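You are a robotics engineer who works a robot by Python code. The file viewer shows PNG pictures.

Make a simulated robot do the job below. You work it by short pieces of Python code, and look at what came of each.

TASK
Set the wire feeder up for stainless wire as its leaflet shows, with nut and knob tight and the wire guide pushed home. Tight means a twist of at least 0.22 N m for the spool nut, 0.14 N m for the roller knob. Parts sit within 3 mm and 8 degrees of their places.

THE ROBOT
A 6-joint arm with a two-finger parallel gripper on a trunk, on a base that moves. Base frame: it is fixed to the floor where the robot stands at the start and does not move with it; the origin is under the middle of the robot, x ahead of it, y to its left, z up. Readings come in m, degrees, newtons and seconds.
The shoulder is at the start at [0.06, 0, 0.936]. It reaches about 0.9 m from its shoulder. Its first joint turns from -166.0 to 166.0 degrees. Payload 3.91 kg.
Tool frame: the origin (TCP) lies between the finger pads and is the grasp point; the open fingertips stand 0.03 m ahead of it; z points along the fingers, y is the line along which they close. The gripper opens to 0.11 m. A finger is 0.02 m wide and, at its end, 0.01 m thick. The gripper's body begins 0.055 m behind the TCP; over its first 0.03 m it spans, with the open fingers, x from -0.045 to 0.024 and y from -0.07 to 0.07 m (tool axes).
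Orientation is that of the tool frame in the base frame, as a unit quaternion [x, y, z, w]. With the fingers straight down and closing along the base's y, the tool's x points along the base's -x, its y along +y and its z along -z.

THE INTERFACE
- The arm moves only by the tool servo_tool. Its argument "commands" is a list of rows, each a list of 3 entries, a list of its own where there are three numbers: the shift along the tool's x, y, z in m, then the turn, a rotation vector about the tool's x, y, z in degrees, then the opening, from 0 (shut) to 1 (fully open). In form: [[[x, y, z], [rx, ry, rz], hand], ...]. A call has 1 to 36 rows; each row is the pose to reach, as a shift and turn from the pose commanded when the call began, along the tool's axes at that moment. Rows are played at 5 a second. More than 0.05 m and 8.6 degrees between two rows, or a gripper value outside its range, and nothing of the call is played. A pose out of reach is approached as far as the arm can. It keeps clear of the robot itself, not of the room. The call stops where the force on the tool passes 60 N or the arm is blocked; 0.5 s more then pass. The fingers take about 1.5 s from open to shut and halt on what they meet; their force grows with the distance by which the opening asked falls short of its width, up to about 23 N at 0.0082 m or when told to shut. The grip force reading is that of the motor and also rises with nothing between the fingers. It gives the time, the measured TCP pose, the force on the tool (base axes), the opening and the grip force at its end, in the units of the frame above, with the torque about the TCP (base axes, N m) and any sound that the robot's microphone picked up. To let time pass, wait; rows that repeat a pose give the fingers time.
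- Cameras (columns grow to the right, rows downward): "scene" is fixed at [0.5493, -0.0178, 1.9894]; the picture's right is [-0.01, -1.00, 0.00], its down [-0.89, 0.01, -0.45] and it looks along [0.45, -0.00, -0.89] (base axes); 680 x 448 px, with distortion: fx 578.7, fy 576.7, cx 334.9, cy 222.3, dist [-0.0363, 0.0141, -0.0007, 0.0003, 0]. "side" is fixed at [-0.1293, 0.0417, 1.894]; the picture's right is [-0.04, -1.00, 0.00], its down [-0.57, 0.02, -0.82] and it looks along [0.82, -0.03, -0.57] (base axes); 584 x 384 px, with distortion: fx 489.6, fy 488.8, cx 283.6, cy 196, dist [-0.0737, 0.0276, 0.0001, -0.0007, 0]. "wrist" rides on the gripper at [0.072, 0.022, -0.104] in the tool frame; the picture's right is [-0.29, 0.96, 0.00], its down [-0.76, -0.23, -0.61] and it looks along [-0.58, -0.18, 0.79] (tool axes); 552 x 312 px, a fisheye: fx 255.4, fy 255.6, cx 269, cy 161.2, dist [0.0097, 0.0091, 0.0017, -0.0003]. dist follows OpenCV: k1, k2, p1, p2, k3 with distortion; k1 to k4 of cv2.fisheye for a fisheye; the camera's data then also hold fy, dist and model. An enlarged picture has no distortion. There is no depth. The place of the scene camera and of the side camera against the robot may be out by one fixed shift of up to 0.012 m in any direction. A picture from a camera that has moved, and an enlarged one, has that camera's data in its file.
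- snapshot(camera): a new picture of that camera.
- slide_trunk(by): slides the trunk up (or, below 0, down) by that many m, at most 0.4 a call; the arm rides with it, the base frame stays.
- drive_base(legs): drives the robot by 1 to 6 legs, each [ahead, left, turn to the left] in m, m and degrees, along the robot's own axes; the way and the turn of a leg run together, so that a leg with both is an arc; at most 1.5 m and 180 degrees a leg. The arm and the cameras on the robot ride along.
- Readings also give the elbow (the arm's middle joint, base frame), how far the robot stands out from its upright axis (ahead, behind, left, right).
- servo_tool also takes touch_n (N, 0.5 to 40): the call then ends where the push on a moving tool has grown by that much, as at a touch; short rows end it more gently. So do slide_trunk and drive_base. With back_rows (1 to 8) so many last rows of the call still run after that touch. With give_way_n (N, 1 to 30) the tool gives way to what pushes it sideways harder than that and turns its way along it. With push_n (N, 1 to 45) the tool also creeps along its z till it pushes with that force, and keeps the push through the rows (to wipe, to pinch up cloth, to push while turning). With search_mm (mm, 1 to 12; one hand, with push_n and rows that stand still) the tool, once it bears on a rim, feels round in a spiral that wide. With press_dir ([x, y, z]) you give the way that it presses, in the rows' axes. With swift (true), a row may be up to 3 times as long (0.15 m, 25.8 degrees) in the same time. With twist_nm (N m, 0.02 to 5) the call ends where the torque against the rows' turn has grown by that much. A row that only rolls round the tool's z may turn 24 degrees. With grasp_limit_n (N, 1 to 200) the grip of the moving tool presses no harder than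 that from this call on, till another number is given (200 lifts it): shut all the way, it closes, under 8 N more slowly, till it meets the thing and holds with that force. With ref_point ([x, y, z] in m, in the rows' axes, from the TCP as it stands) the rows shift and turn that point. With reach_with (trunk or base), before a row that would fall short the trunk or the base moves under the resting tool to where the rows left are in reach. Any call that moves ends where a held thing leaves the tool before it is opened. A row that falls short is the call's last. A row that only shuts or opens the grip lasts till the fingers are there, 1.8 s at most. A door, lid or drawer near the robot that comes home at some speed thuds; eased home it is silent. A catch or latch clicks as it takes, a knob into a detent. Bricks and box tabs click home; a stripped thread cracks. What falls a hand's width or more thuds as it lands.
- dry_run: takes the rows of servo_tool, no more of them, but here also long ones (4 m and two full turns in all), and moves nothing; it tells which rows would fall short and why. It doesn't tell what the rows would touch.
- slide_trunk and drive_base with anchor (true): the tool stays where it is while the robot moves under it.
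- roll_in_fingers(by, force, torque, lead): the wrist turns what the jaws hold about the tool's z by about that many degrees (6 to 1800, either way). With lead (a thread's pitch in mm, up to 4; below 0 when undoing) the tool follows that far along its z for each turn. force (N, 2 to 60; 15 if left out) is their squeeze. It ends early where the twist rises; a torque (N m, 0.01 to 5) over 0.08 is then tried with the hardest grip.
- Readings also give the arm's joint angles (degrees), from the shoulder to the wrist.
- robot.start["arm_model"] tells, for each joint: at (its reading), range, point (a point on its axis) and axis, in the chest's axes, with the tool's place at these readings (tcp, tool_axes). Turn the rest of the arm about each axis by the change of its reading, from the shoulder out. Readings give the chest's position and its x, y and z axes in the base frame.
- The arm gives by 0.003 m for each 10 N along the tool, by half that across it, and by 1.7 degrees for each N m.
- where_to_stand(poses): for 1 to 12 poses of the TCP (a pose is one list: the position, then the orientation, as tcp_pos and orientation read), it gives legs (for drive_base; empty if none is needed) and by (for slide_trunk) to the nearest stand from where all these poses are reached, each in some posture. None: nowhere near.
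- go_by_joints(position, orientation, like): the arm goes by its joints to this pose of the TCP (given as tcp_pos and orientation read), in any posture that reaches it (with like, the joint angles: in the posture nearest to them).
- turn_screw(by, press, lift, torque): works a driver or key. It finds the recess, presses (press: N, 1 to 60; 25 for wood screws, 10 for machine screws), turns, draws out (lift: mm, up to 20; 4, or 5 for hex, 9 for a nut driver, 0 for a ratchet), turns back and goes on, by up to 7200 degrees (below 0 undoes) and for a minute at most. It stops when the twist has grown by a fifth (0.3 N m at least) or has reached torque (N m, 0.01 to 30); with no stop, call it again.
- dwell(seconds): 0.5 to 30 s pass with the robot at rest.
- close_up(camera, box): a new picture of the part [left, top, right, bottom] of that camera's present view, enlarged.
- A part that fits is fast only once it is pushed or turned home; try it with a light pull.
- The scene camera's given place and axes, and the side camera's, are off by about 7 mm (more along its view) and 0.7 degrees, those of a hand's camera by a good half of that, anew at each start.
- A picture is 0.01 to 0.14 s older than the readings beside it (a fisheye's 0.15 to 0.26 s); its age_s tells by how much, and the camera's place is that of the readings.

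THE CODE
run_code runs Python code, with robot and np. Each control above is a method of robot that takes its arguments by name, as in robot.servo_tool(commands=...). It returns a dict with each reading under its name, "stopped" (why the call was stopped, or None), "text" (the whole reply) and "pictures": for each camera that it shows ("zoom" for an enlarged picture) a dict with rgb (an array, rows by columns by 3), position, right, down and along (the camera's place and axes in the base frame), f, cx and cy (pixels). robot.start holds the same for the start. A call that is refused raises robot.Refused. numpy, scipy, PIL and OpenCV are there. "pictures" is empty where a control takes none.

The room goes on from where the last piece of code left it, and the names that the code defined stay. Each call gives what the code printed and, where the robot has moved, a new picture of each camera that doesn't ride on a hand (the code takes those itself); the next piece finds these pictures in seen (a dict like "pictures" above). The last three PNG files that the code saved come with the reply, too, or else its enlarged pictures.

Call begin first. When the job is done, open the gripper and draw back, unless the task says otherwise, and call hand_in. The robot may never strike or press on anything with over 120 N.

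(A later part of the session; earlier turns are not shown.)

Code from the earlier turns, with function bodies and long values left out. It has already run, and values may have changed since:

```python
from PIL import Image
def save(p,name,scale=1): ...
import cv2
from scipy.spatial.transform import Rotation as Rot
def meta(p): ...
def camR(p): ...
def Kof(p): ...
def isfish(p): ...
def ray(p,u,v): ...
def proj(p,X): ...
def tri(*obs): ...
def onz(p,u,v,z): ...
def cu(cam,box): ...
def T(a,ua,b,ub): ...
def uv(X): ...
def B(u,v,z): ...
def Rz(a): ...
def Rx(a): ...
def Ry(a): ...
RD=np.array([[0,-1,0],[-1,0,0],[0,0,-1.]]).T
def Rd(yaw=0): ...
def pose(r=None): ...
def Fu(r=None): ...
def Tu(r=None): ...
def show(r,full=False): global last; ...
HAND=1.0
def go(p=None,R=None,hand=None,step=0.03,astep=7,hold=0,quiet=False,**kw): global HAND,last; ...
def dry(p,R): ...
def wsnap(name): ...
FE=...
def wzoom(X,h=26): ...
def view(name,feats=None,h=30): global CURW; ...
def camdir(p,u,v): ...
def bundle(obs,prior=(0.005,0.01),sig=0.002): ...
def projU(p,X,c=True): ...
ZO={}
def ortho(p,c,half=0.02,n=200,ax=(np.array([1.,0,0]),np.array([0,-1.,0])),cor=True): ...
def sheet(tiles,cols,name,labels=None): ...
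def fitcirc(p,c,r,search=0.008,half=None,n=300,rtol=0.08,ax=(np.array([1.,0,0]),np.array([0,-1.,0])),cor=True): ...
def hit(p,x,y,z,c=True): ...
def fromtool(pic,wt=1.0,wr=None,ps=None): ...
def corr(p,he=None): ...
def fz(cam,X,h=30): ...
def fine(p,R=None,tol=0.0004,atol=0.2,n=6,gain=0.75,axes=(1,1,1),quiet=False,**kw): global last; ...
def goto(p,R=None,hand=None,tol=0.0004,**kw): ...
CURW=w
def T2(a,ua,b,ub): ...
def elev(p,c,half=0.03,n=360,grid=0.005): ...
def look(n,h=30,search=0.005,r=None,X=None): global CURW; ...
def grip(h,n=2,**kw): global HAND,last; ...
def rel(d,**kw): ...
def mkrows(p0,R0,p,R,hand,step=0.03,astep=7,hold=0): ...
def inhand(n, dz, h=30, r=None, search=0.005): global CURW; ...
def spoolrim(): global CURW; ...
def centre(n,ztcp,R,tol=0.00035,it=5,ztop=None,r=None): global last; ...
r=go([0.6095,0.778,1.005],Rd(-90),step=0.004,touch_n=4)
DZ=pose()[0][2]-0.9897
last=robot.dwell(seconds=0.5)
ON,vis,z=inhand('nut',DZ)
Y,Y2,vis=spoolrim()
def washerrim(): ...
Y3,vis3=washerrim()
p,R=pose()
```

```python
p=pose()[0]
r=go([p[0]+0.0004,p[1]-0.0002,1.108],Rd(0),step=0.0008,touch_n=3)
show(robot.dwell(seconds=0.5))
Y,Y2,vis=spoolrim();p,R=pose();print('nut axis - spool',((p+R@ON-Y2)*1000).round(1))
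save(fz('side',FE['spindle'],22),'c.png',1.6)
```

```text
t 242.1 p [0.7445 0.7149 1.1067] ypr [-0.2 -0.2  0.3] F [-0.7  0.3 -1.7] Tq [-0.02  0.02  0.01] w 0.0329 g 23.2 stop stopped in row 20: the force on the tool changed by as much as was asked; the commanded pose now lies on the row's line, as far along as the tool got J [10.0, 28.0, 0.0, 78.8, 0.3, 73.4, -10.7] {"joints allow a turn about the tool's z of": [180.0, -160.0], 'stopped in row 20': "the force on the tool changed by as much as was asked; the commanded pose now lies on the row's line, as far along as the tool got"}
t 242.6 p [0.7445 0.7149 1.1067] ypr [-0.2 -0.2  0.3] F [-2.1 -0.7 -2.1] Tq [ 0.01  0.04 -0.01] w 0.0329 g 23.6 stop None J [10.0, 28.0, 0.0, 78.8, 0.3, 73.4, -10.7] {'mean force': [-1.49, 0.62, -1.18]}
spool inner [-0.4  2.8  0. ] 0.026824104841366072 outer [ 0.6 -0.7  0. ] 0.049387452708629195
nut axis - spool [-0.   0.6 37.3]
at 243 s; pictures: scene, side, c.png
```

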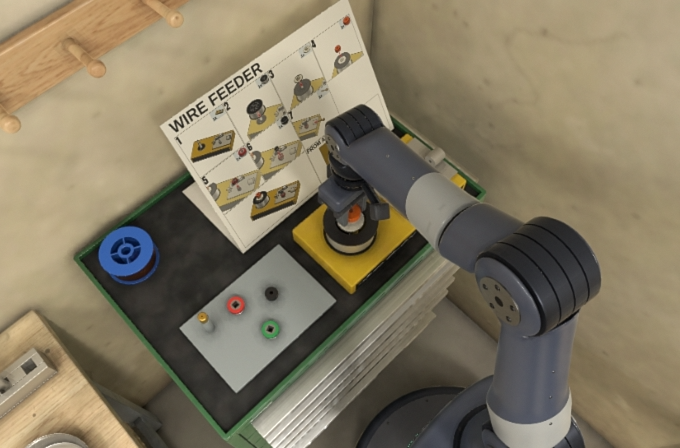

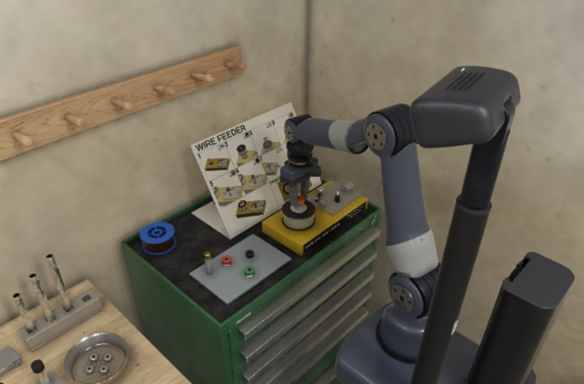

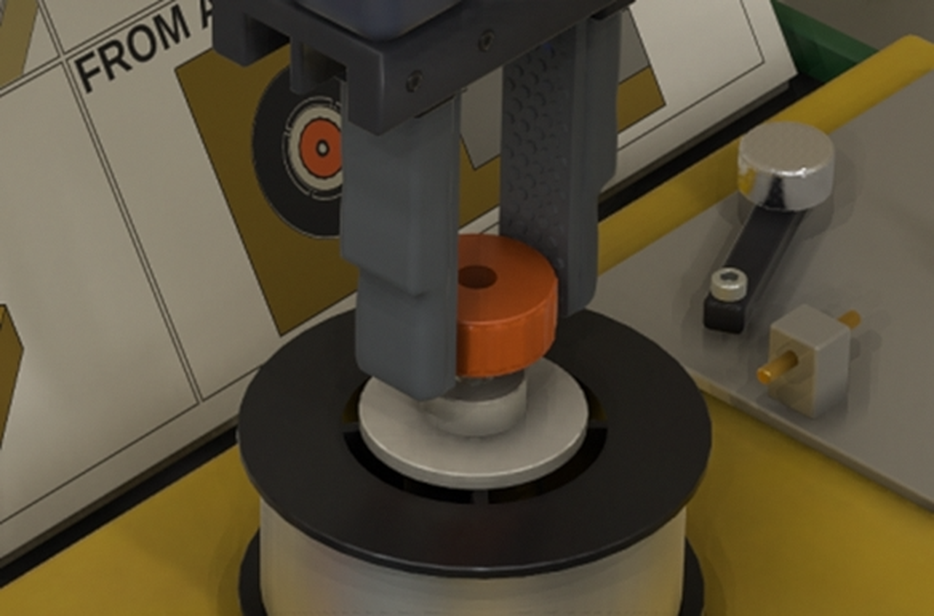

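```python
def roll(deg,per=12,hold=0,dz=0,**kw):
    global last
    n=int(np.ceil(abs(deg)/per))
    rows=[[[0,0,dz*(i+1)/n],[0,0,deg*(i+1)/n],float(HAND)] for i in range(n)]
    last=robot.servo_tool(commands=rows+[rows[-1]]*hold,**kw);show(last);return last
last=robot.servo_tool(commands=[[[0,0,0],[0,0,0],0]]*6,push_n=4);show(last)
r=roll(160,push_n=4,twist_nm=0.15);print(r['text'])
```

```text
t 244.1 p [0.7444 0.7148 1.1067] ypr [-0.1 -0.   0.3] F [-3.   1.2  5.6] Tq [-0.13  0.01 -0.03] w 0.0329 g 23.1 stop None J [10.1, 28.0, 0.0, 78.8, 0.4, 73.3, -10.8] {'mean force': [-1.42, 2.15, 3.72], "joints allow a turn about the tool's z of": [180.0, -160.0]}
t 247.4 p [0.7432 0.7156 1.106 ] ypr [-159.6    0.3    0.2] F [-3.5  0.2  4.9] Tq [ 0.06 -0.15  0.05] w 0.0329 g 23.0 stop None J [10.0, 28.0, 0.0, 79.0, 0.3, 72.7, 148.7] {"joints allow a turn about the tool's z of": [20.0, -320.0]}
clock: 247.4
tcp_pos: [1.0311, -0.0349, 1.106]
orientation: [0.845, 0.534, 0.002, -0.002]
force: [-2.3, 2.6, 4.9]
ft_torque: [-0.07, -0.15, 0.05]
width: 0.0329
grasp_force: 23.0
joint angles: [10.0, 28.0, 0.0, 79.0, 0.3, 72.7, 148.7]
elbow: [0.7688, -0.2123, 1.44]
joints allow a turn about the tool's z of: [20.0, -320.0]
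trunk travel left (down, up): [-0.543, 0.047]
robot x, y, heading: [0.6077, -0.3311, 43.5]
stands out: [0.611, 0.296, 0.296, 0.296]
chest position: [0.6062, -0.3283, 1.1034]
chest axes: [[0.7257, 0.688, -0.0005], [-0.688, 0.7257, -0.0007], [-0.0001, 0.0009, 1.0]]
at 247 s; pictures: scene, side
```

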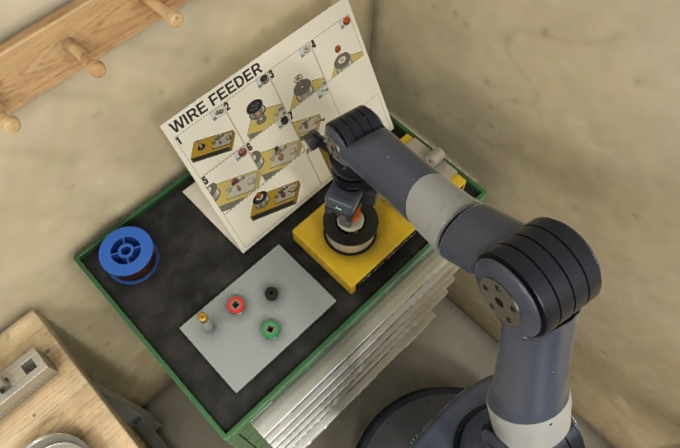

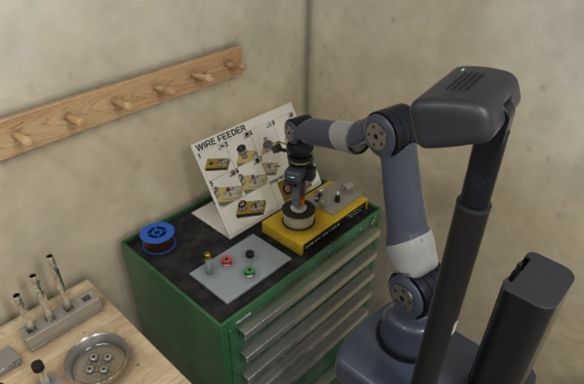

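```python
rel([0,0,0.001],hold=1)
grip(0.42,2)
roll(-160,per=16)
last=robot.dwell(seconds=0.5)
FE['nut']=np.array([0.7435,0.715,1.092])
o,vis,z=centre('nut',1.1055,Rd(0));save(z,'a.png',1.5);show(last)
save(fz('side',FE['spindle'],22),'c.png',1.6)
```

```text
t 247.8 p [0.7432 0.7156 1.106 ] ypr [-159.6    0.3    0.2] F [-4.   1.4 -0.5] Tq [ 0.15 -0.19  0.02] w 0.0329 g 22.9 stop None J [10.0, 27.9, 0.0, 79.1, 0.3, 72.8, 148.7] {"joints allow a turn about the tool's z of": [20.0, -320.0]}
t 249.0 p [0.7437 0.7158 1.1056] ypr [-159.6    0.1    0.1] F [-0.4 -0.3 -0.8] Tq [-0.01  0.01 -0.01] w 0.0469 g 0.0 stop None J [10.0, 28.0, 0.0, 79.0, 0.2, 72.8, 148.8] {'mean force': [-0.79, 0.09, -0.38], "joints allow a turn about the tool's z of": [20.0, -320.0]}
t 251.5 p [0.7453 0.7139 1.106 ] ypr [ 0.4 -0.1  0.3] F [-1.5 -0.2  0.1] Tq [ 0.05 -0.03  0.01] w 0.0469 g 0.1 stop None J [10.1, 28.1, 0.0, 79.1, 0.3, 73.1, -11.3] {"joints allow a turn about the tool's z of": [180.0, -160.0]}
nut seen-known mm [0.8 0.1 0. ] r 4.4
  in tool [-1.21  0.79 14.  ] z 1.106
nut seen-known mm [-0.8  0.7  0. ] r 4.4
  in tool [-0.    0.63 12.8 ] z 1.1048
t 253.4 p [0.7434 0.7157 1.1048] ypr [ 0.3 -0.   0.3] F [0.3 0.  0. ] Tq [0.   0.   0.01] w 0.0469 g 0.1 stop None J [10.0, 28.2, 0.0, 79.0, 0.2, 73.0, -11.0] {'mean force': [-0.58, 0.34, -0.24]}
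at 253 s; pictures: scene, side, a.png, c.png
```

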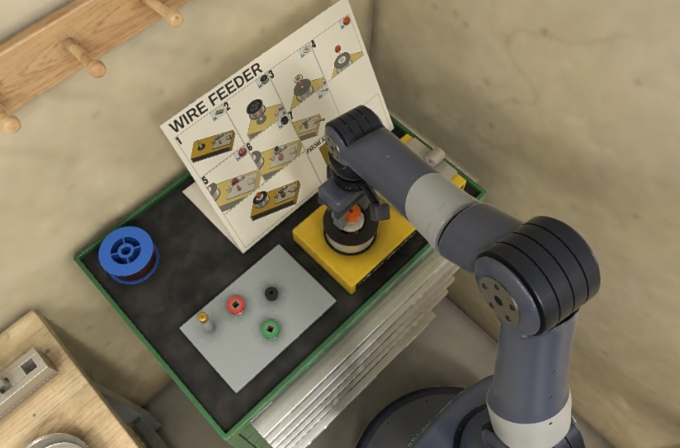

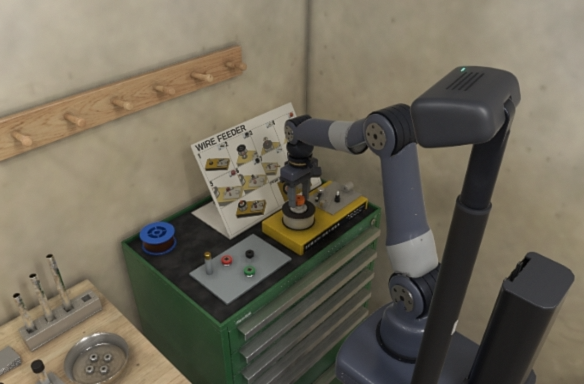

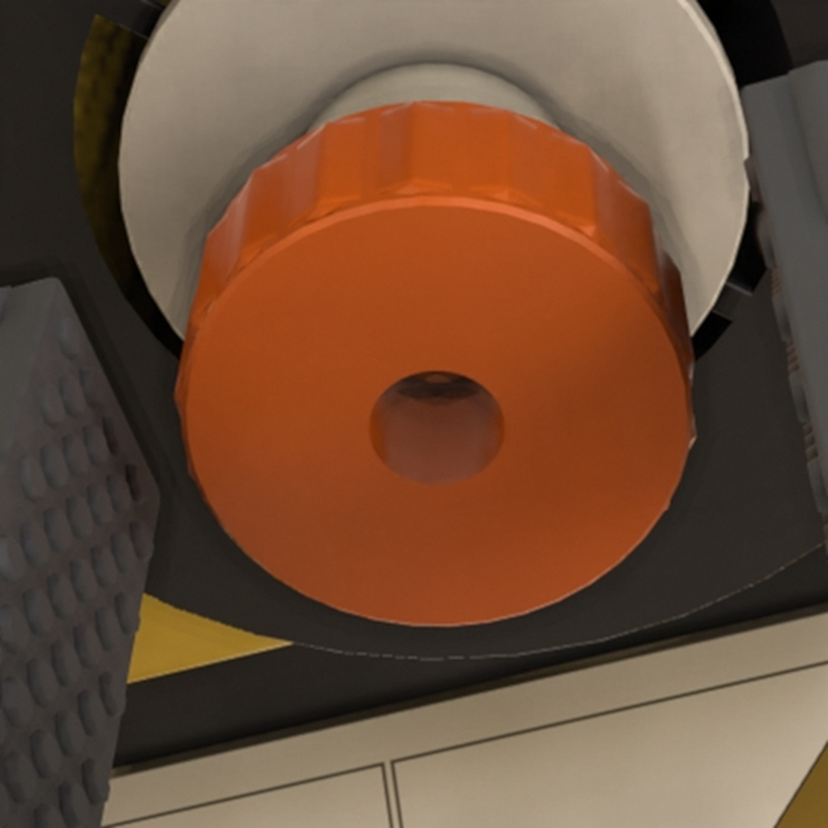

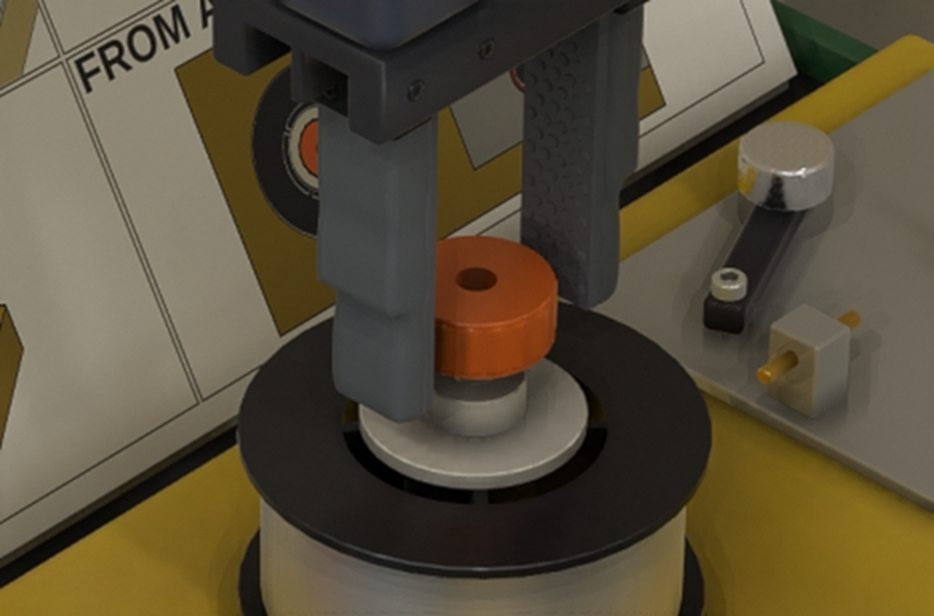

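```python
grip(0,2)
r=robot.roll_in_fingers(by=720,force=15,torque=0.3,lead=1.25);show(r,1);HAND=r['width']/0.11
save(fz('side',FE['spindle'],22),'c.png',1.6)
```

```text
t 254.4 p [0.744  0.7157 1.1048] ypr [ 0.2 -0.2  0.2] F [-1.7 -0.   1.4] Tq [-0.01  0.01 -0.01] w 0.0321 g 23.2 stop None J [10.0, 28.3, 0.0, 78.7, 0.2, 73.2, -10.9] {'mean force': [-0.67, 0.4, 0.82], "joints allow a turn about the tool's z of": [180.0, -160.0]}
clock: 301.3
tcp_pos: [1.032, -0.0357, 1.1054]
orientation: [-0.371, 0.929, 0.005, -0.005]
force: [0.3, 0.4, 0.2]
mean force: [0.44, 0.18, -0.15]
ft_torque: [-0.01, -0.02, -0.03]
width: 0.0503
grasp_force: 0.1
joint angles: [10.3, 28.3, 0.0, 78.9, 0.8, 73.2, -10.7]
elbow: [0.7735, -0.2077, 1.4411]
trunk travel left (down, up): [-0.543, 0.047]
robot x, y, heading: [0.6077, -0.3311, 43.5]
stands out: [0.557, 0.296, 0.296, 0.296]
chest position: [0.6066, -0.3286, 1.1033]
chest axes: [[0.7258, 0.6879, -0.0007], [-0.6879, 0.7258, -0.0003], [0.0003, 0.0007, 1.0]]
fingers rolled: 720.0
strokes: 6
t 301.3 p [0.7444 0.7157 1.1054] ypr [-0.6 -0.3  0.7] F [-0.1  0.5  0.2] Tq [ 0.01 -0.02 -0.03] w 0.0503 g 0.1 stop None J [10.3, 28.3, 0.0, 78.9, 0.8, 73.2, -10.7] {'mean force': [0.44, 0.18, -0.15], 'fingers rolled': 720.0, 'strokes': 6}
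at 301 s; pictures: scene, side, c.png
```

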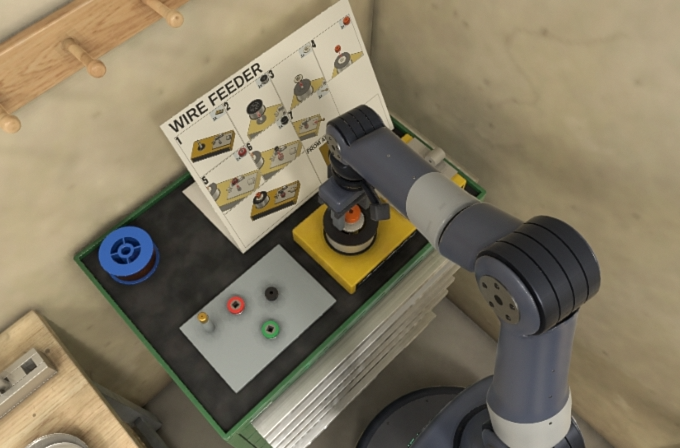

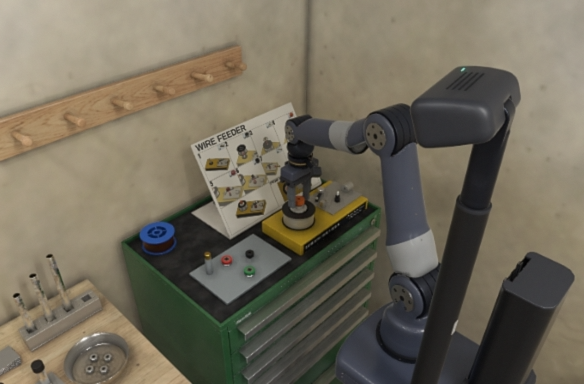

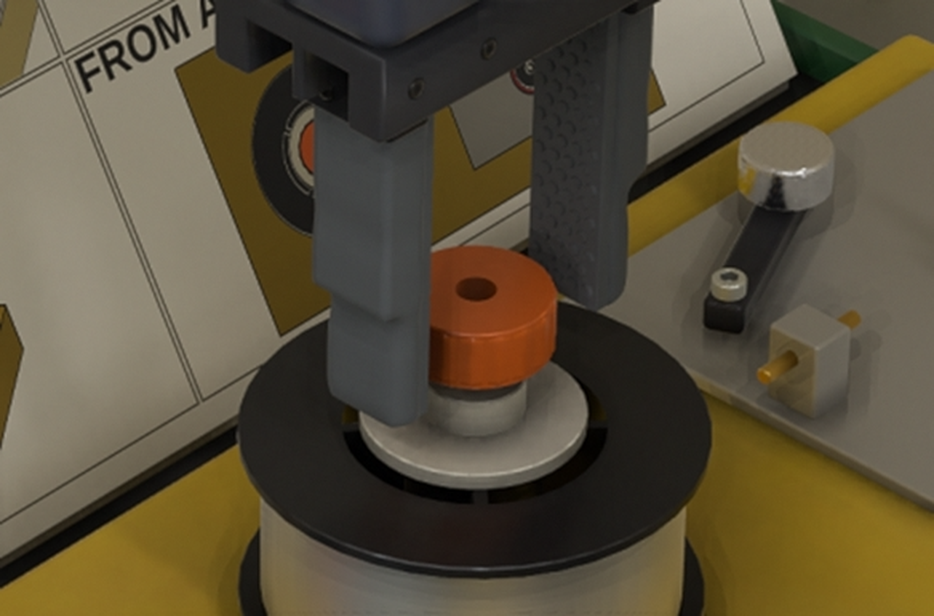

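```python
fine([0.7436,0.7155,1.103],Rd(0),n=3)
FE['nut']=np.array([0.7435,0.715,1.0895])
o,vis,z=centre('nut',1.1028,Rd(0))
grip(0,2)
r=robot.roll_in_fingers(by=1080,force=15,torque=0.3,lead=1.25);show(r,1);HAND=r['width']/0.11
save(fz('side',FE['spindle'],22),'c.png',1.6)
```

```text
t 303.3 p [0.743  0.7152 1.103 ] ypr [-0.1 -0.  -0.1] F [-0.4 -0.6 -0.2] Tq [-0.01 -0.01  0.  ] w 0.0503 g 0.0 stop None J [9.9, 28.2, 0.0, 79.3, -0.1, 72.5, -10.5] {"joints allow a turn about the tool's z of": [180.0, -160.0]}
nut seen-known mm [-1.   0.1  0. ] r 4.4
  in tool [ 0.03  0.67 13.5 ] z 1.103
t 304.8 p [0.7426 0.7152 1.1025] ypr [-0.1 -0.1 -0.1] F [-1.5 -0.7  0.5] Tq [0.04 0.03 0.03] w 0.0318 g 23.3 stop None J [9.9, 28.3, 0.0, 79.2, 0.0, 72.6, -10.5] {'mean force': [-0.4, 0.38, -0.25], "joints allow a turn about the tool's z of": [180.0, -160.0]}
clock: 351.6
tcp_pos: [1.0318, -0.0359, 1.1012]
orientation: [-0.15, 0.989, -0.002, -0.008]
force: [0.2, -0.6, 0.4]
mean force: [-0.22, 0.12, 0.19]
ft_torque: [-0.01, -0.02, 0.0]
width: 0.0501
grasp_force: 0.1
joint angles: [10.0, 28.8, 0.0, 78.6, 0.2, 73.5, 16.2]
elbow: [0.7761, -0.2058, 1.4367]
trunk travel left (down, up): [-0.544, 0.046]
robot x, y, heading: [0.6077, -0.3311, 43.5]
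stands out: [0.56, 0.296, 0.296, 0.296]
chest position: [0.6067, -0.3286, 1.1033]
chest axes: [[0.7258, 0.6879, -0.0007], [-0.6879, 0.7258, -0.0003], [0.0003, 0.0007, 1.0]]
fingers rolled: 587.0
strokes: 6
stopped: the twist at the wrist rose to the torque asked for
t 351.6 p [0.7444 0.7154 1.1012] ypr [-26.9  -0.9   0.3] F [ 0.6 -0.3  0.4] Tq [ 0.01 -0.02  0.  ] w 0.0501 g 0.1 stop the twist at the wrist rose to the torque asked for J [10.0, 28.8, 0.0, 78.6, 0.2, 73.5, 16.2] {'mean force': [-0.22, 0.12, 0.19], 'fingers rolled': 587.0, 'strokes': 6}
at 352 s; pictures: scene, side, c.png
```

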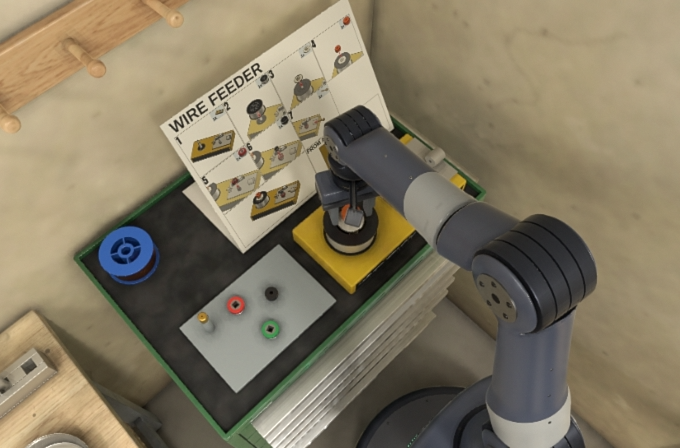

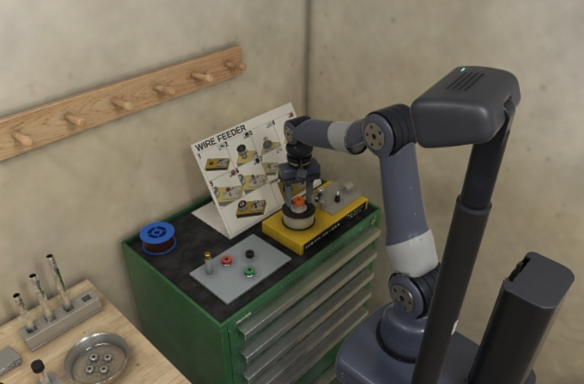

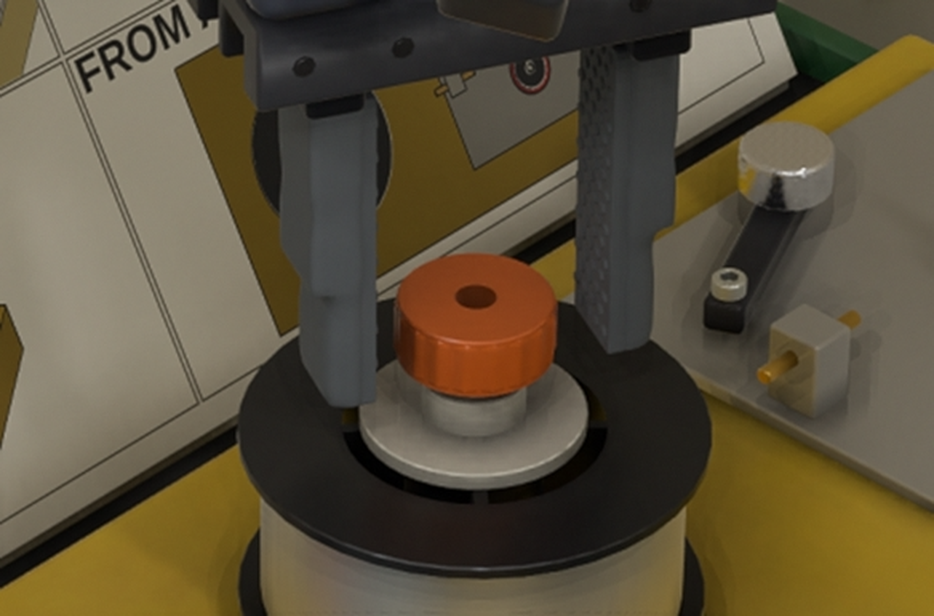

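```python
def tq(n=6):
    global last
    v=[]
    for i in range(n):
        last=robot.dwell(seconds=0.5);v.append(Tu()[2])
    return np.mean(v),np.std(v)
def yawof(): return Rot.from_matrix(pose()[1]@RD.T).as_euler('zxy',degrees=True)[0]
def twistcheck(limit,stepdeg=1.0,nmax=14):
    global last
    t0=tq(4)[0];print('zero',t0)
    grip(0,3)
    for i in range(nmax):
        last=robot.servo_tool(commands=[[[0,0,0],[0,0,stepdeg],0]]*2)
        m,s=tq(3);print(i,'yaw %.1f'%yawof(),'tq %.3f'%(m-t0),'+-%.3f'%s,Fu().round(1),last['stopped'],last.get('sound',''))
        if abs(m-t0)>=limit: break
fine([0.7436,0.7155,1.1012],Rd(-27),n=3)
FE['nut']=np.array([0.7435,0.715,1.0882])
o,vis,z=centre('nut',1.1015,Rd(-27))
twistcheck(0.28)
```

```text
t 353.7 p [0.7435 0.7149 1.1013] ypr [-26.9   0.1  -0.1] F [-0.8 -0.2  0.6] Tq [-0.01 -0.03 -0.01] w 0.0501 g 0.0 stop None J [9.8, 28.3, 0.0, 79.6, 0.0, 72.0, 16.5] {"joints allow a turn about the tool's z of": [150.0, -180.0]}
nut seen-known mm [ 0.2 -0.   0. ] r 4.4
  in tool [-0.16 -0.23 13.1 ] z 1.1013
zero 0.0024999999999999996
t 357.4 p [0.7439 0.715  1.1016] ypr [-26.9  -0.1  -0.1] F [1.2 2.  0.2] Tq [-0.03 -0.   -0.02] w 0.0307 g 23.1 stop None J [9.8, 28.3, 0.0, 79.5, 0.0, 72.1, 16.5] {'mean force': [1.16, 0.19, 0.24], "joints allow a turn about the tool's z of": [150.0, -180.0]}
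0 yaw -27.7 tq 0.094 +-0.017 [0.8 1.5 1.3] None 
1 yaw -28.9 tq 0.121 +-0.012 [1.9 3.2 0. ] None 
2 yaw -29.7 tq 0.128 +-0.024 [0.9 1.8 0.4] None 
3 yaw -30.8 tq 0.164 +-0.019 [-0.3  4.   2. ] None 
4 yaw -31.6 tq 0.104 +-0.017 [-0.2  4.   1.2] None 
5 yaw -32.8 tq 0.151 +-0.040 [-0.8  4.8  1.3] None 
6 yaw -33.6 tq 0.104 +-0.039 [-1.   4.4  1.9] None 
7 yaw -34.6 tq 0.111 +-0.012 [-0.3  4.1  1.7] None 
8 yaw -35.7 tq 0.118 +-0.043 [0.5 2.7 1.5] None 
9 yaw -36.8 tq 0.131 +-0.026 [-1.3  0.3  1.4] None 
10 yaw -37.6 tq 0.111 +-0.017 [0.9 3.1 2.1] None 
11 yaw -38.6 tq 0.141 +-0.021 [-1.5  0.6  2.2] None 
12 yaw -39.4 tq 0.138 +-0.024 [-2.1 -0.   0.9] None 
13 yaw -40.7 tq 0.164 +-0.017 [-1.3  0.1  1.9] None
at 386 s; pictures: scene, side, 523_zoom.png
```

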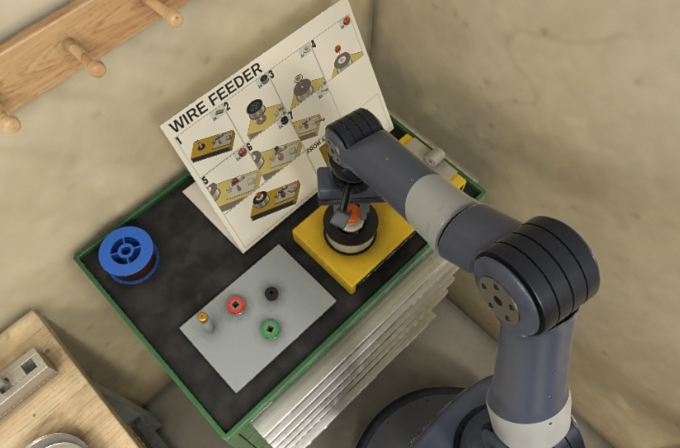

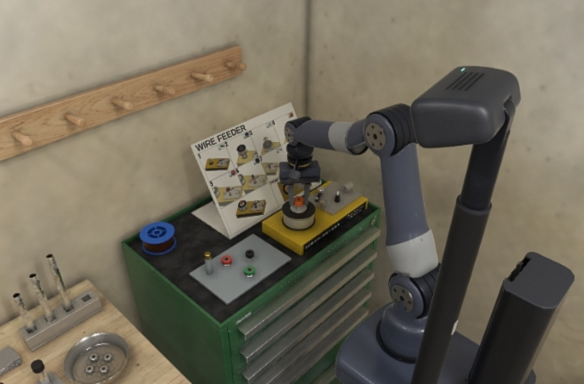

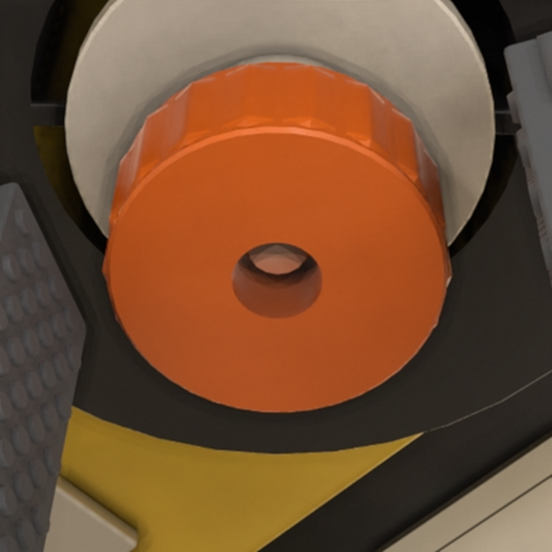

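```python
zprev=z
def unwrap(pic,c,r,z0,z1,a0=150,a1=390,n=1200,m=120):
    th=np.radians(np.linspace(a0,a1,n));zz=np.linspace(z1,z0,m);T_,Z_=np.meshgrid(th,zz)
    X=np.c_[c[0]+r*np.cos(T_.ravel()),c[1]+r*np.sin(T_.ravel()),Z_.ravel()]
    q=projU(pic,X).astype(np.float32).reshape(m,n,2);im=cv2.remap(pic['rgb'],q[...,0],q[...,1],cv2.INTER_CUBIC)
    im=np.clip(im.astype(float)*1.4,0,255).astype(np.uint8)
    for a in range(int(np.ceil(a0/10)*10),int(a1),10):
        x=int((a-a0)/(a1-a0)*(n-1));cv2.line(im,(x,0),(x,8),(0,255,255),1);cv2.putText(im,str(a),(x+2,16),0,0.35,(0,255,255),1)
    return im
Y0,_,_=fitcirc(zprev,FE['nut'],0.0043)
Y,vis,z=look('nut')
Image.fromarray(np.vstack([unwrap(zprev,Y0,0.0165,1.072,1.091,170,330,m=200),unwrap(z,Y,0.0165,1.072,1.091,170,330,m=200)])).save('a.png');save(z,'b.png',1.5)
```

```text
nut seen-known mm [ 0.1 -0.1  0. ] r 4.4
at 386 s; pictures: a.png, b.png
```

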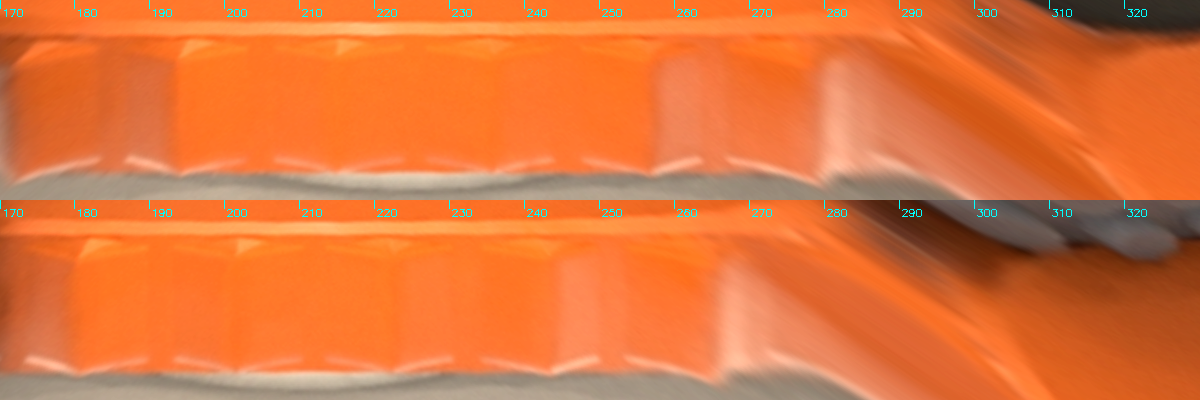

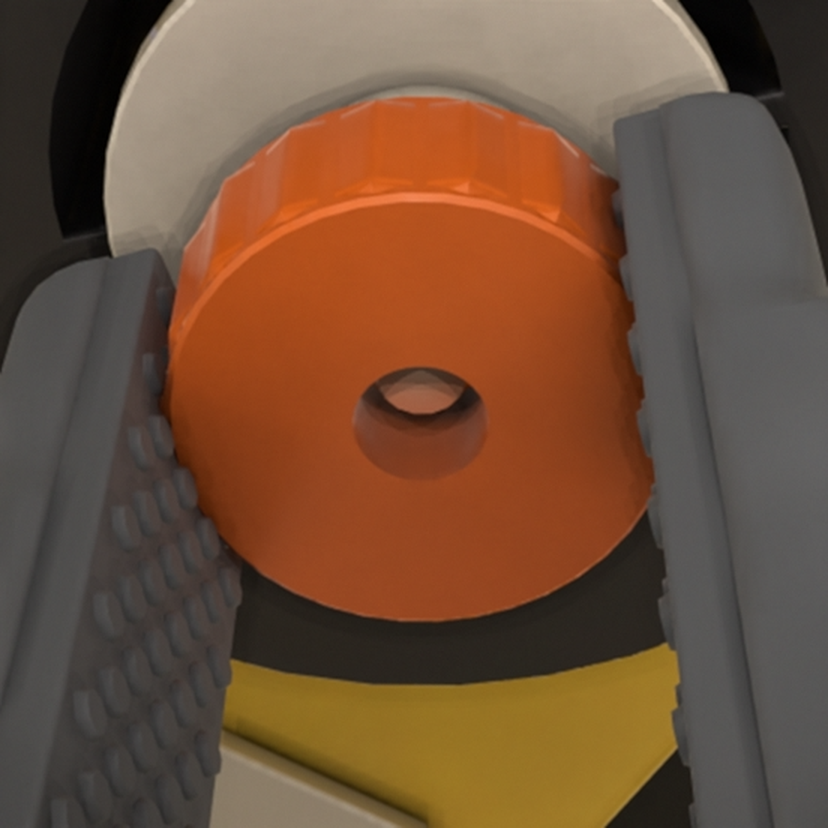

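```python
grip(0.4,2);grip(0,3);print(tq(3))
y0=yawof()
r=roll(12,per=1,twist_nm=0.24);print(r['text']);print('turned',y0-yawof())
for i in range(3): print(tq(1))
```

```text
t 386.3 p [0.7443 0.7147 1.1008] ypr [-41.3   0.    0. ] F [0.1 0.  0.1] Tq [ 0.02 -0.02 -0.02] w 0.0437 g 0.0 stop None J [10.0, 28.3, 0.0, 79.6, 0.1, 71.9, 30.5] {'mean force': [0.09, 0.21, 0.43], "joints allow a turn about the tool's z of": [140.0, -200.0]}
t 387.5 p [0.7426 0.7154 1.1011] ypr [-41.3   0.    0. ] F [-2.2  0.   1.5] Tq [0.03 0.03 0.  ] w 0.0307 g 23.0 stop None J [9.9, 28.3, 0.0, 79.6, 0.1, 72.0, 30.5] {'mean force': [-0.76, 0.77, 0.8], "joints allow a turn about the tool's z of": [140.0, -200.0]}
(np.float64(0.03666666666666667), np.float64(0.009428090415820637))
t 389.9 p [0.7426 0.7154 1.1011] ypr [-41.9   0.2   0.2] F [-1.2 -0.9  0.8] Tq [ 0.02  0.06 -0.12] w 0.0307 g 22.5 stop stopped in row 3: the torque grew by the amount asked; the commanded pose is now the measured one J [9.9, 28.3, 0.0, 79.6, 0.2, 72.0, 31.2] {"joints allow a turn about the tool's z of": [140.0, -200.0], 'stopped in row 3': 'the torque grew by the amount asked; the commanded pose is now the measured one'}
clock: 389.9
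tcp_pos: [1.0306, -0.0346, 1.1011]
orientation: [-0.02, 1.0, 0.002, 0.0]
force: [-1.5, 0.2, 0.8]
ft_torque: [0.06, 0.03, -0.12]
width: 0.0307
grasp_force: 22.5
joint angles: [9.9, 28.3, 0.0, 79.6, 0.2, 72.0, 31.2]
elbow: [0.7705, -0.2085, 1.4392]
joints allow a turn about the tool's z of: [140.0, -200.0]
trunk travel left (down, up): [-0.544, 0.046]
robot x, y, heading: [0.6077, -0.3311, 43.5]
stands out: [0.566, 0.296, 0.296, 0.296]
chest position: [0.6065, -0.3285, 1.1034]
chest axes: [[0.7258, 0.6879, -0.0006], [-0.6879, 0.7258, -0.0005], [0.0001, 0.0008, 1.0]]
stopped in row 3: the torque grew by the amount asked; the commanded pose is now the measured one
turned 0.5724381590379011
(np.float64(-0.09), np.float64(0.0))
(np.float64(-0.04), np.float64(0.0))
(np.float64(-0.06), np.float64(0.0))
at 391 s; pictures: scene, side
```

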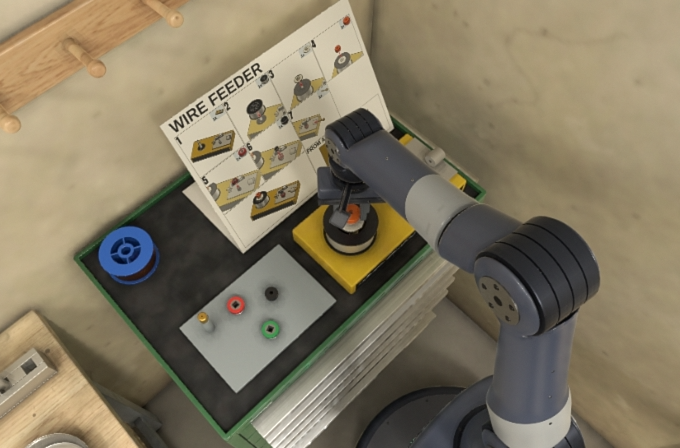

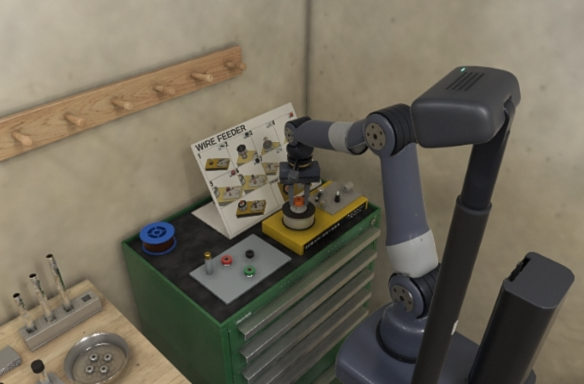

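```python
grip(0.4,2);grip(0,3);print(tq(4))
y0=yawof()
r=roll(5,per=0.25,twist_nm=0.28);print('turned',y0-yawof(),r.get('sound'))
grip(0.5,2)
go([0.7435,0.715,1.15],Rd(-20),step=0.01)
save(fz('side',FE['spindle']-[0,0,0.01],22),'c.png',1.6)
```

```text
t 392.2 p [0.7446 0.715  1.101 ] ypr [-41.6   0.1   0.1] F [-0.1  0.5  0.4] Tq [-0.03 -0.03 -0.02] w 0.044 g 0.1 stop None J [10.0, 28.3, 0.0, 79.6, 0.1, 71.9, 31.0] {'mean force': [-0.27, -0.14, 0.69], "joints allow a turn about the tool's z of": [140.0, -200.0]}
t 393.4 p [0.7414 0.7158 1.1006] ypr [-41.6   0.1   0.1] F [ 0.4 -1.5  1.4] Tq [0.01 0.05 0.01] w 0.0307 g 23.3 stop None J [9.9, 28.3, 0.0, 79.6, 0.2, 72.1, 31.0] {'mean force': [-0.67, -0.67, 0.79], "joints allow a turn about the tool's z of": [140.0, -200.0]}
(np.float64(0.01), np.float64(0.012247448713915891))
t 397.6 p [0.7415 0.7158 1.1006] ypr [-42.5   0.1   0.2] F [-1.6 -0.2  1.2] Tq [ 0.03 -0.01 -0.02] w 0.0307 g 22.9 stop stopped in row 7: the torque grew by the amount asked; the commanded pose is now the measured one J [9.9, 28.3, 0.0, 79.6, 0.2, 72.1, 31.7] {"joints allow a turn about the tool's z of": [140.0, -200.0], 'stopped in row 7': 'the torque grew by the amount asked; the commanded pose is now the measured one'}
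turned 0.9163294604876029 None
t 398.6 p [0.7419 0.7159 1.1001] ypr [-42.5  -0.    0.2] F [-0.3 -0.4 -0.2] Tq [ 0.01 -0.01 -0.01] w 0.0547 g 0.1 stop None J [10.0, 28.3, 0.0, 79.6, 0.2, 72.0, 31.7] {'mean force': [-0.48, 0.31, 0.52], "joints allow a turn about the tool's z of": [140.0, -200.0]}
t 400.8 p [0.7451 0.7129 1.1504] ypr [-19.7  -0.2  -0. ] F [-0.4  0.3 -0.5] Tq [-0.01 -0.01  0.02] w 0.0547 g 0.1 stop None J [10.0, 25.8, 0.0, 74.3, 0.0, 80.1, 8.8] {"joints allow a turn about the tool's z of": [160.0, -180.0]}
at 401 s; pictures: scene, side, c.png
```

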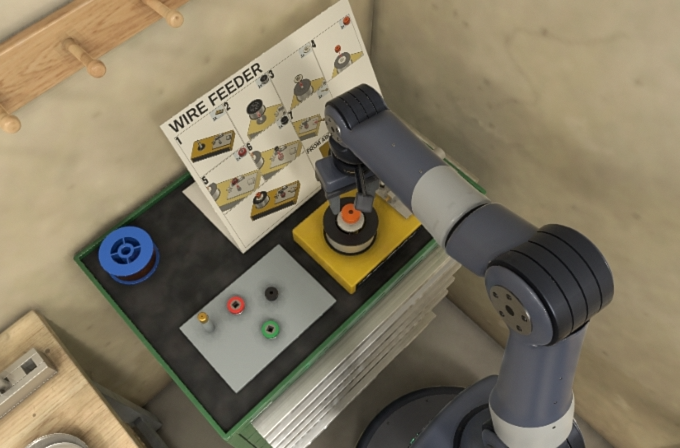

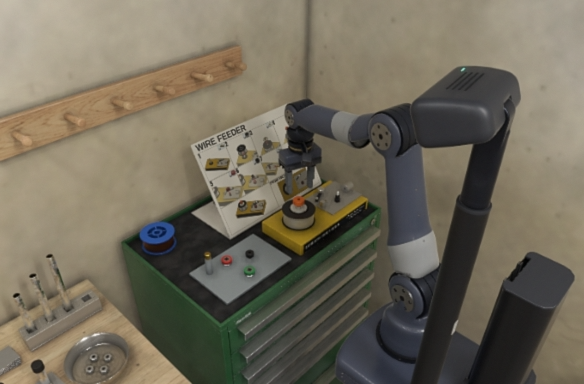

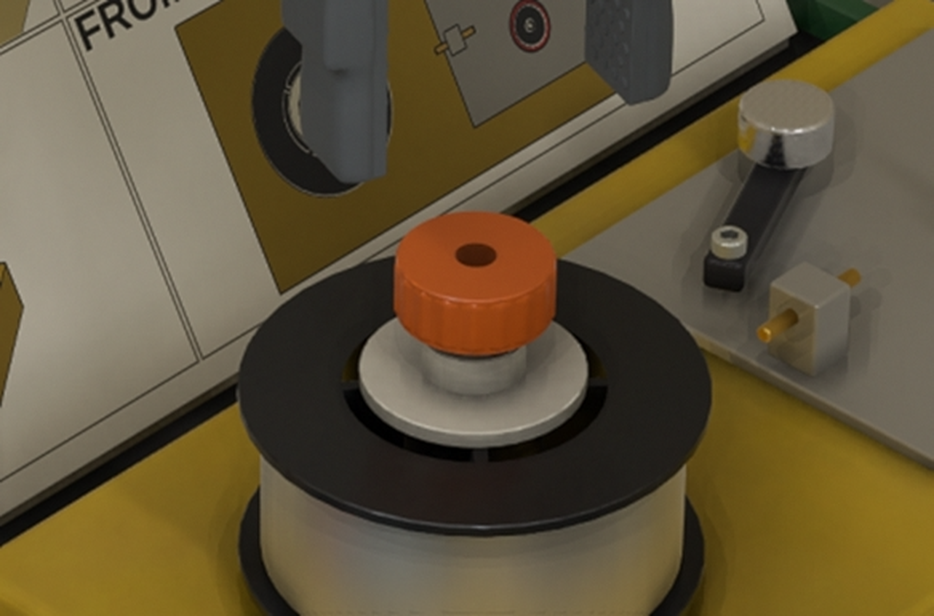

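```python
go([0.9035,0.74,1.14],Rd(0));go([0.9035,0.745,1.10],Rd(0),step=0.01);last=robot.dwell(seconds=0.5)
Y,vis,z1=look('shaft',h=26)
goto([0.9035,0.6947,1.09],Rd(0),step=0.01);last=robot.dwell(seconds=0.5)
Y2,vis2,z2=look('shaft',h=26);ZSH=z2;YSH=Y2
def gam(im,g=0.6): return (255*(im/255.)**g).astype(np.uint8)
def gridded(im,half,step=0.005):
    im=im.copy();n=im.shape[0];s=2*half/n
    for a in np.arange(-int(half/step),int(half/step)+1)*step:
        for b in np.arange(-int(half/step),int(half/step)+1)*step:
            cv2.circle(im,(int(round((n-1)/2+a/s)),int(round((n-1)/2+b/s))),1,(0,255,255),-1)
    return im
t=[gridded(gam(ortho(zz,np.r_[yy[:2],1.034],0.012,480)),0.012) for zz,yy in[(z1,Y),(z2,Y2)]]+[gridded(gam(ortho(ZO[('t5','red')],FE['red'],0.012,480)),0.012)]
sheet(t,3,'a.png');save(z2,'b.png',1.5);sheet([vis,vis2],2,'c.png')
```

```text
t 403.7 p [0.903  0.741  1.1396] ypr [-0.3  0.3  0.4] F [0.2 0.4 0.2] Tq [ 0.01 -0.05  0.01] w 0.0547 g 0.0 stop None J [26.6, 38.2, 0.0, 57.4, 0.4, 84.2, -27.0] {"joints allow a turn about the tool's z of": [200.0, -140.0]}
t 405.5 p [0.9047 0.7453 1.0999] ypr [ 0.2 -0.1 -0.1] F [ 0.  -0.7  0.5] Tq [ 0.01 -0.01  0.  ] w 0.0547 g 0.0 stop None J [26.3, 40.5, 0.0, 60.4, -0.1, 79.2, -27.2] {"joints allow a turn about the tool's z of": [200.0, -140.0]}
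shaft seen-known mm [-3.1 -1.5  0. ] r 2.8
t 412.1 p [0.903  0.6953 1.0888] ypr [-0.2  0.1  0.1] F [-0.6 -0.1  0.3] Tq [-0.01 -0.    0.03] w 0.0547 g 0.0 stop None J [28.9, 34.2, 0.0, 72.9, 0.1, 72.7, -29.4] {"joints allow a turn about the tool's z of": [200.0, -140.0]}
shaft seen-known mm [-3.  -3.2  0. ] r 2.0
at 413 s; pictures: scene, side, a.png, b.png, c.png
```

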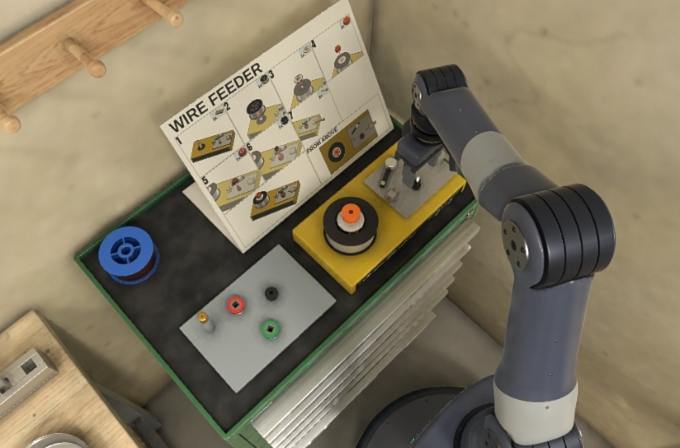

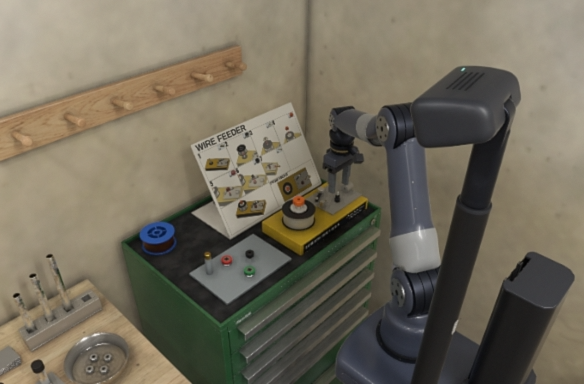

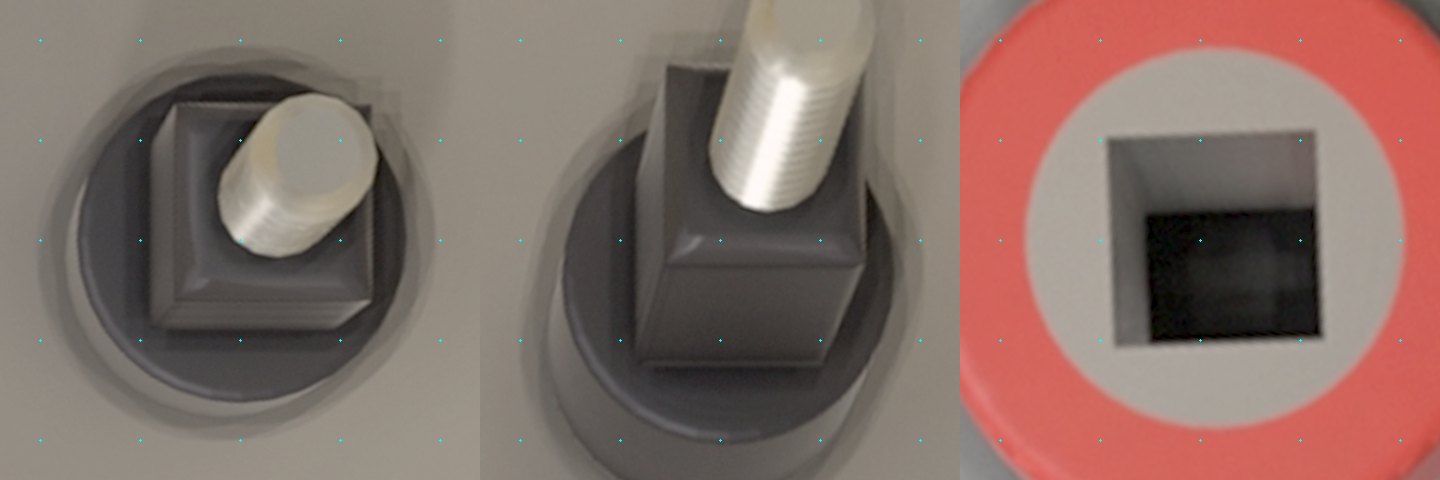

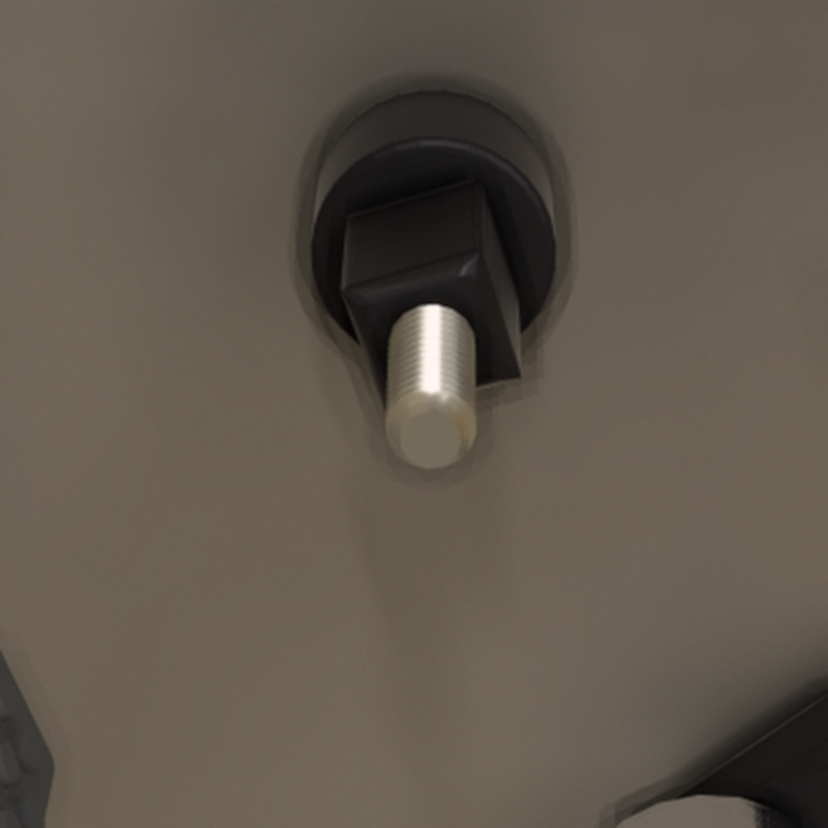

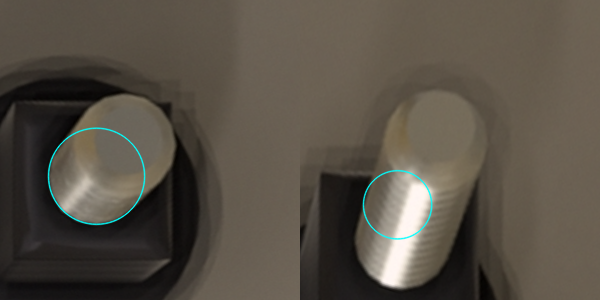

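```python
FE['shaft']=np.array([0.9028,0.6951,1.0476])
go([0.89,0.70,1.155],Rd(0));go([0.60,0.73,1.155],Rd(-87.7),hand=0.42);go([0.5026,0.7636,1.10],Rd(-87.7))
goto([0.502,0.7636,1.035],Rd(-87.7),step=0.012)
last=robot.dwell(seconds=0.5)
Y,vis,z=look('red');print(Y-pose()[0]);save(CURW,'b.png',2)
if np.linalg.norm((Y-FE['red'])[:2])<0.003:
    r=go([Y[0],Y[1],1.004],Rd(-87.7),step=0.004,touch_n=4)
    if not r['stopped']:
        o,vis,z=centre('red',1.0015,Rd(-87.7));save(z,'a.png',1.5);show(last)
```

```text
t 414.2 p [0.8888 0.6991 1.1548] ypr [-0.2  0.1  0.1] F [ 0.1 -0.3 -0.1] Tq [-0.04 -0.03 -0.01] w 0.0547 g 0.0 stop None J [27.2, 30.7, 0.0, 66.5, 0.1, 82.7, -27.7] {"joints allow a turn about the tool's z of": [200.0, -140.0]}
t 418.6 p [0.6012 0.73   1.1528] ypr [-87.6  -0.5  -0.3] F [ 0.2 -0.7  0.3] Tq [ 0.02  0.01 -0.03] w 0.0455 g 0.1 stop None J [-7.8, 27.6, 0.0, 71.3, -0.2, 81.5, 94.7] {"joints allow a turn about the tool's z of": [70.0, -260.0]}
t 420.4 p [0.5025 0.764  1.1018] ypr [-87.6   0.1   0.2] F [ 0.4  0.6 -1.2] Tq [-0.01 -0.01 -0.02] w 0.0455 g 0.1 stop None J [-18.2, 37.8, 0.0, 64.5, 0.1, 77.5, 105.0] {"joints allow a turn about the tool's z of": [60.0, -270.0]}
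t 425.7 p [0.5013 0.763  1.0362] ypr [-87.6   0.1   0.2] F [-0.3 -0.1  0.2] Tq [-0.01 -0.    0.  ] w 0.0455 g 0.1 stop None J [-18.2, 41.9, 0.0, 70.0, 0.2, 67.9, 105.1] {"joints allow a turn about the tool's z of": [60.0, -270.0]}
red seen-known mm [-0.6 -0.3  0. ] r 9.5
[ 0.0006  0.0002 -0.0524]
t 429.3 p [0.5031 0.7645 1.0031] ypr [-87.6   0.1   0.2] F [-1.2 -0.8  0.6] Tq [-0.01 -0.04  0.03] w 0.0455 g 0.0 stop None J [-18.1, 44.5, 0.0, 71.7, 0.2, 63.6, 104.9] {"joints allow a turn about the tool's z of": [60.0, -270.0]}
red seen-known mm [-0.5  0.3  0. ] r 9.5
  in tool [ 1.29 -0.39 18.99] z 1.0029
red seen-known mm [-0.8  0.9  0. ] r 9.6
  in tool [-0.67  0.1  20.39] z 1.0043
red seen-known mm [-2.1  0.9  0. ] r 9.4
  in tool [ 1.34  0.73 16.29] z 1.0002
red seen-known mm [-2.   0.9  0. ] r 9.4
  in tool [ 1.08  0.34 16.69] z 1.0006
red seen-known mm [-2.1  0.9  0. ] r 9.4
  in tool [ 1.11  0.35 16.69] z 1.0006
t 434.7 p [0.5002 0.7629 1.003 ] ypr [-87.6   0.1   0.2] F [0.6 0.6 0.3] Tq [-0.01 -0.02 -0.02] w 0.0455 g 0.0 stop None J [-18.3, 44.5, 0.0, 71.7, 0.2, 63.6, 105.1] {"joints allow a turn about the tool's z of": [60.0, -270.0]}
at 435 s; pictures: scene, side, b.png, a.png
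```

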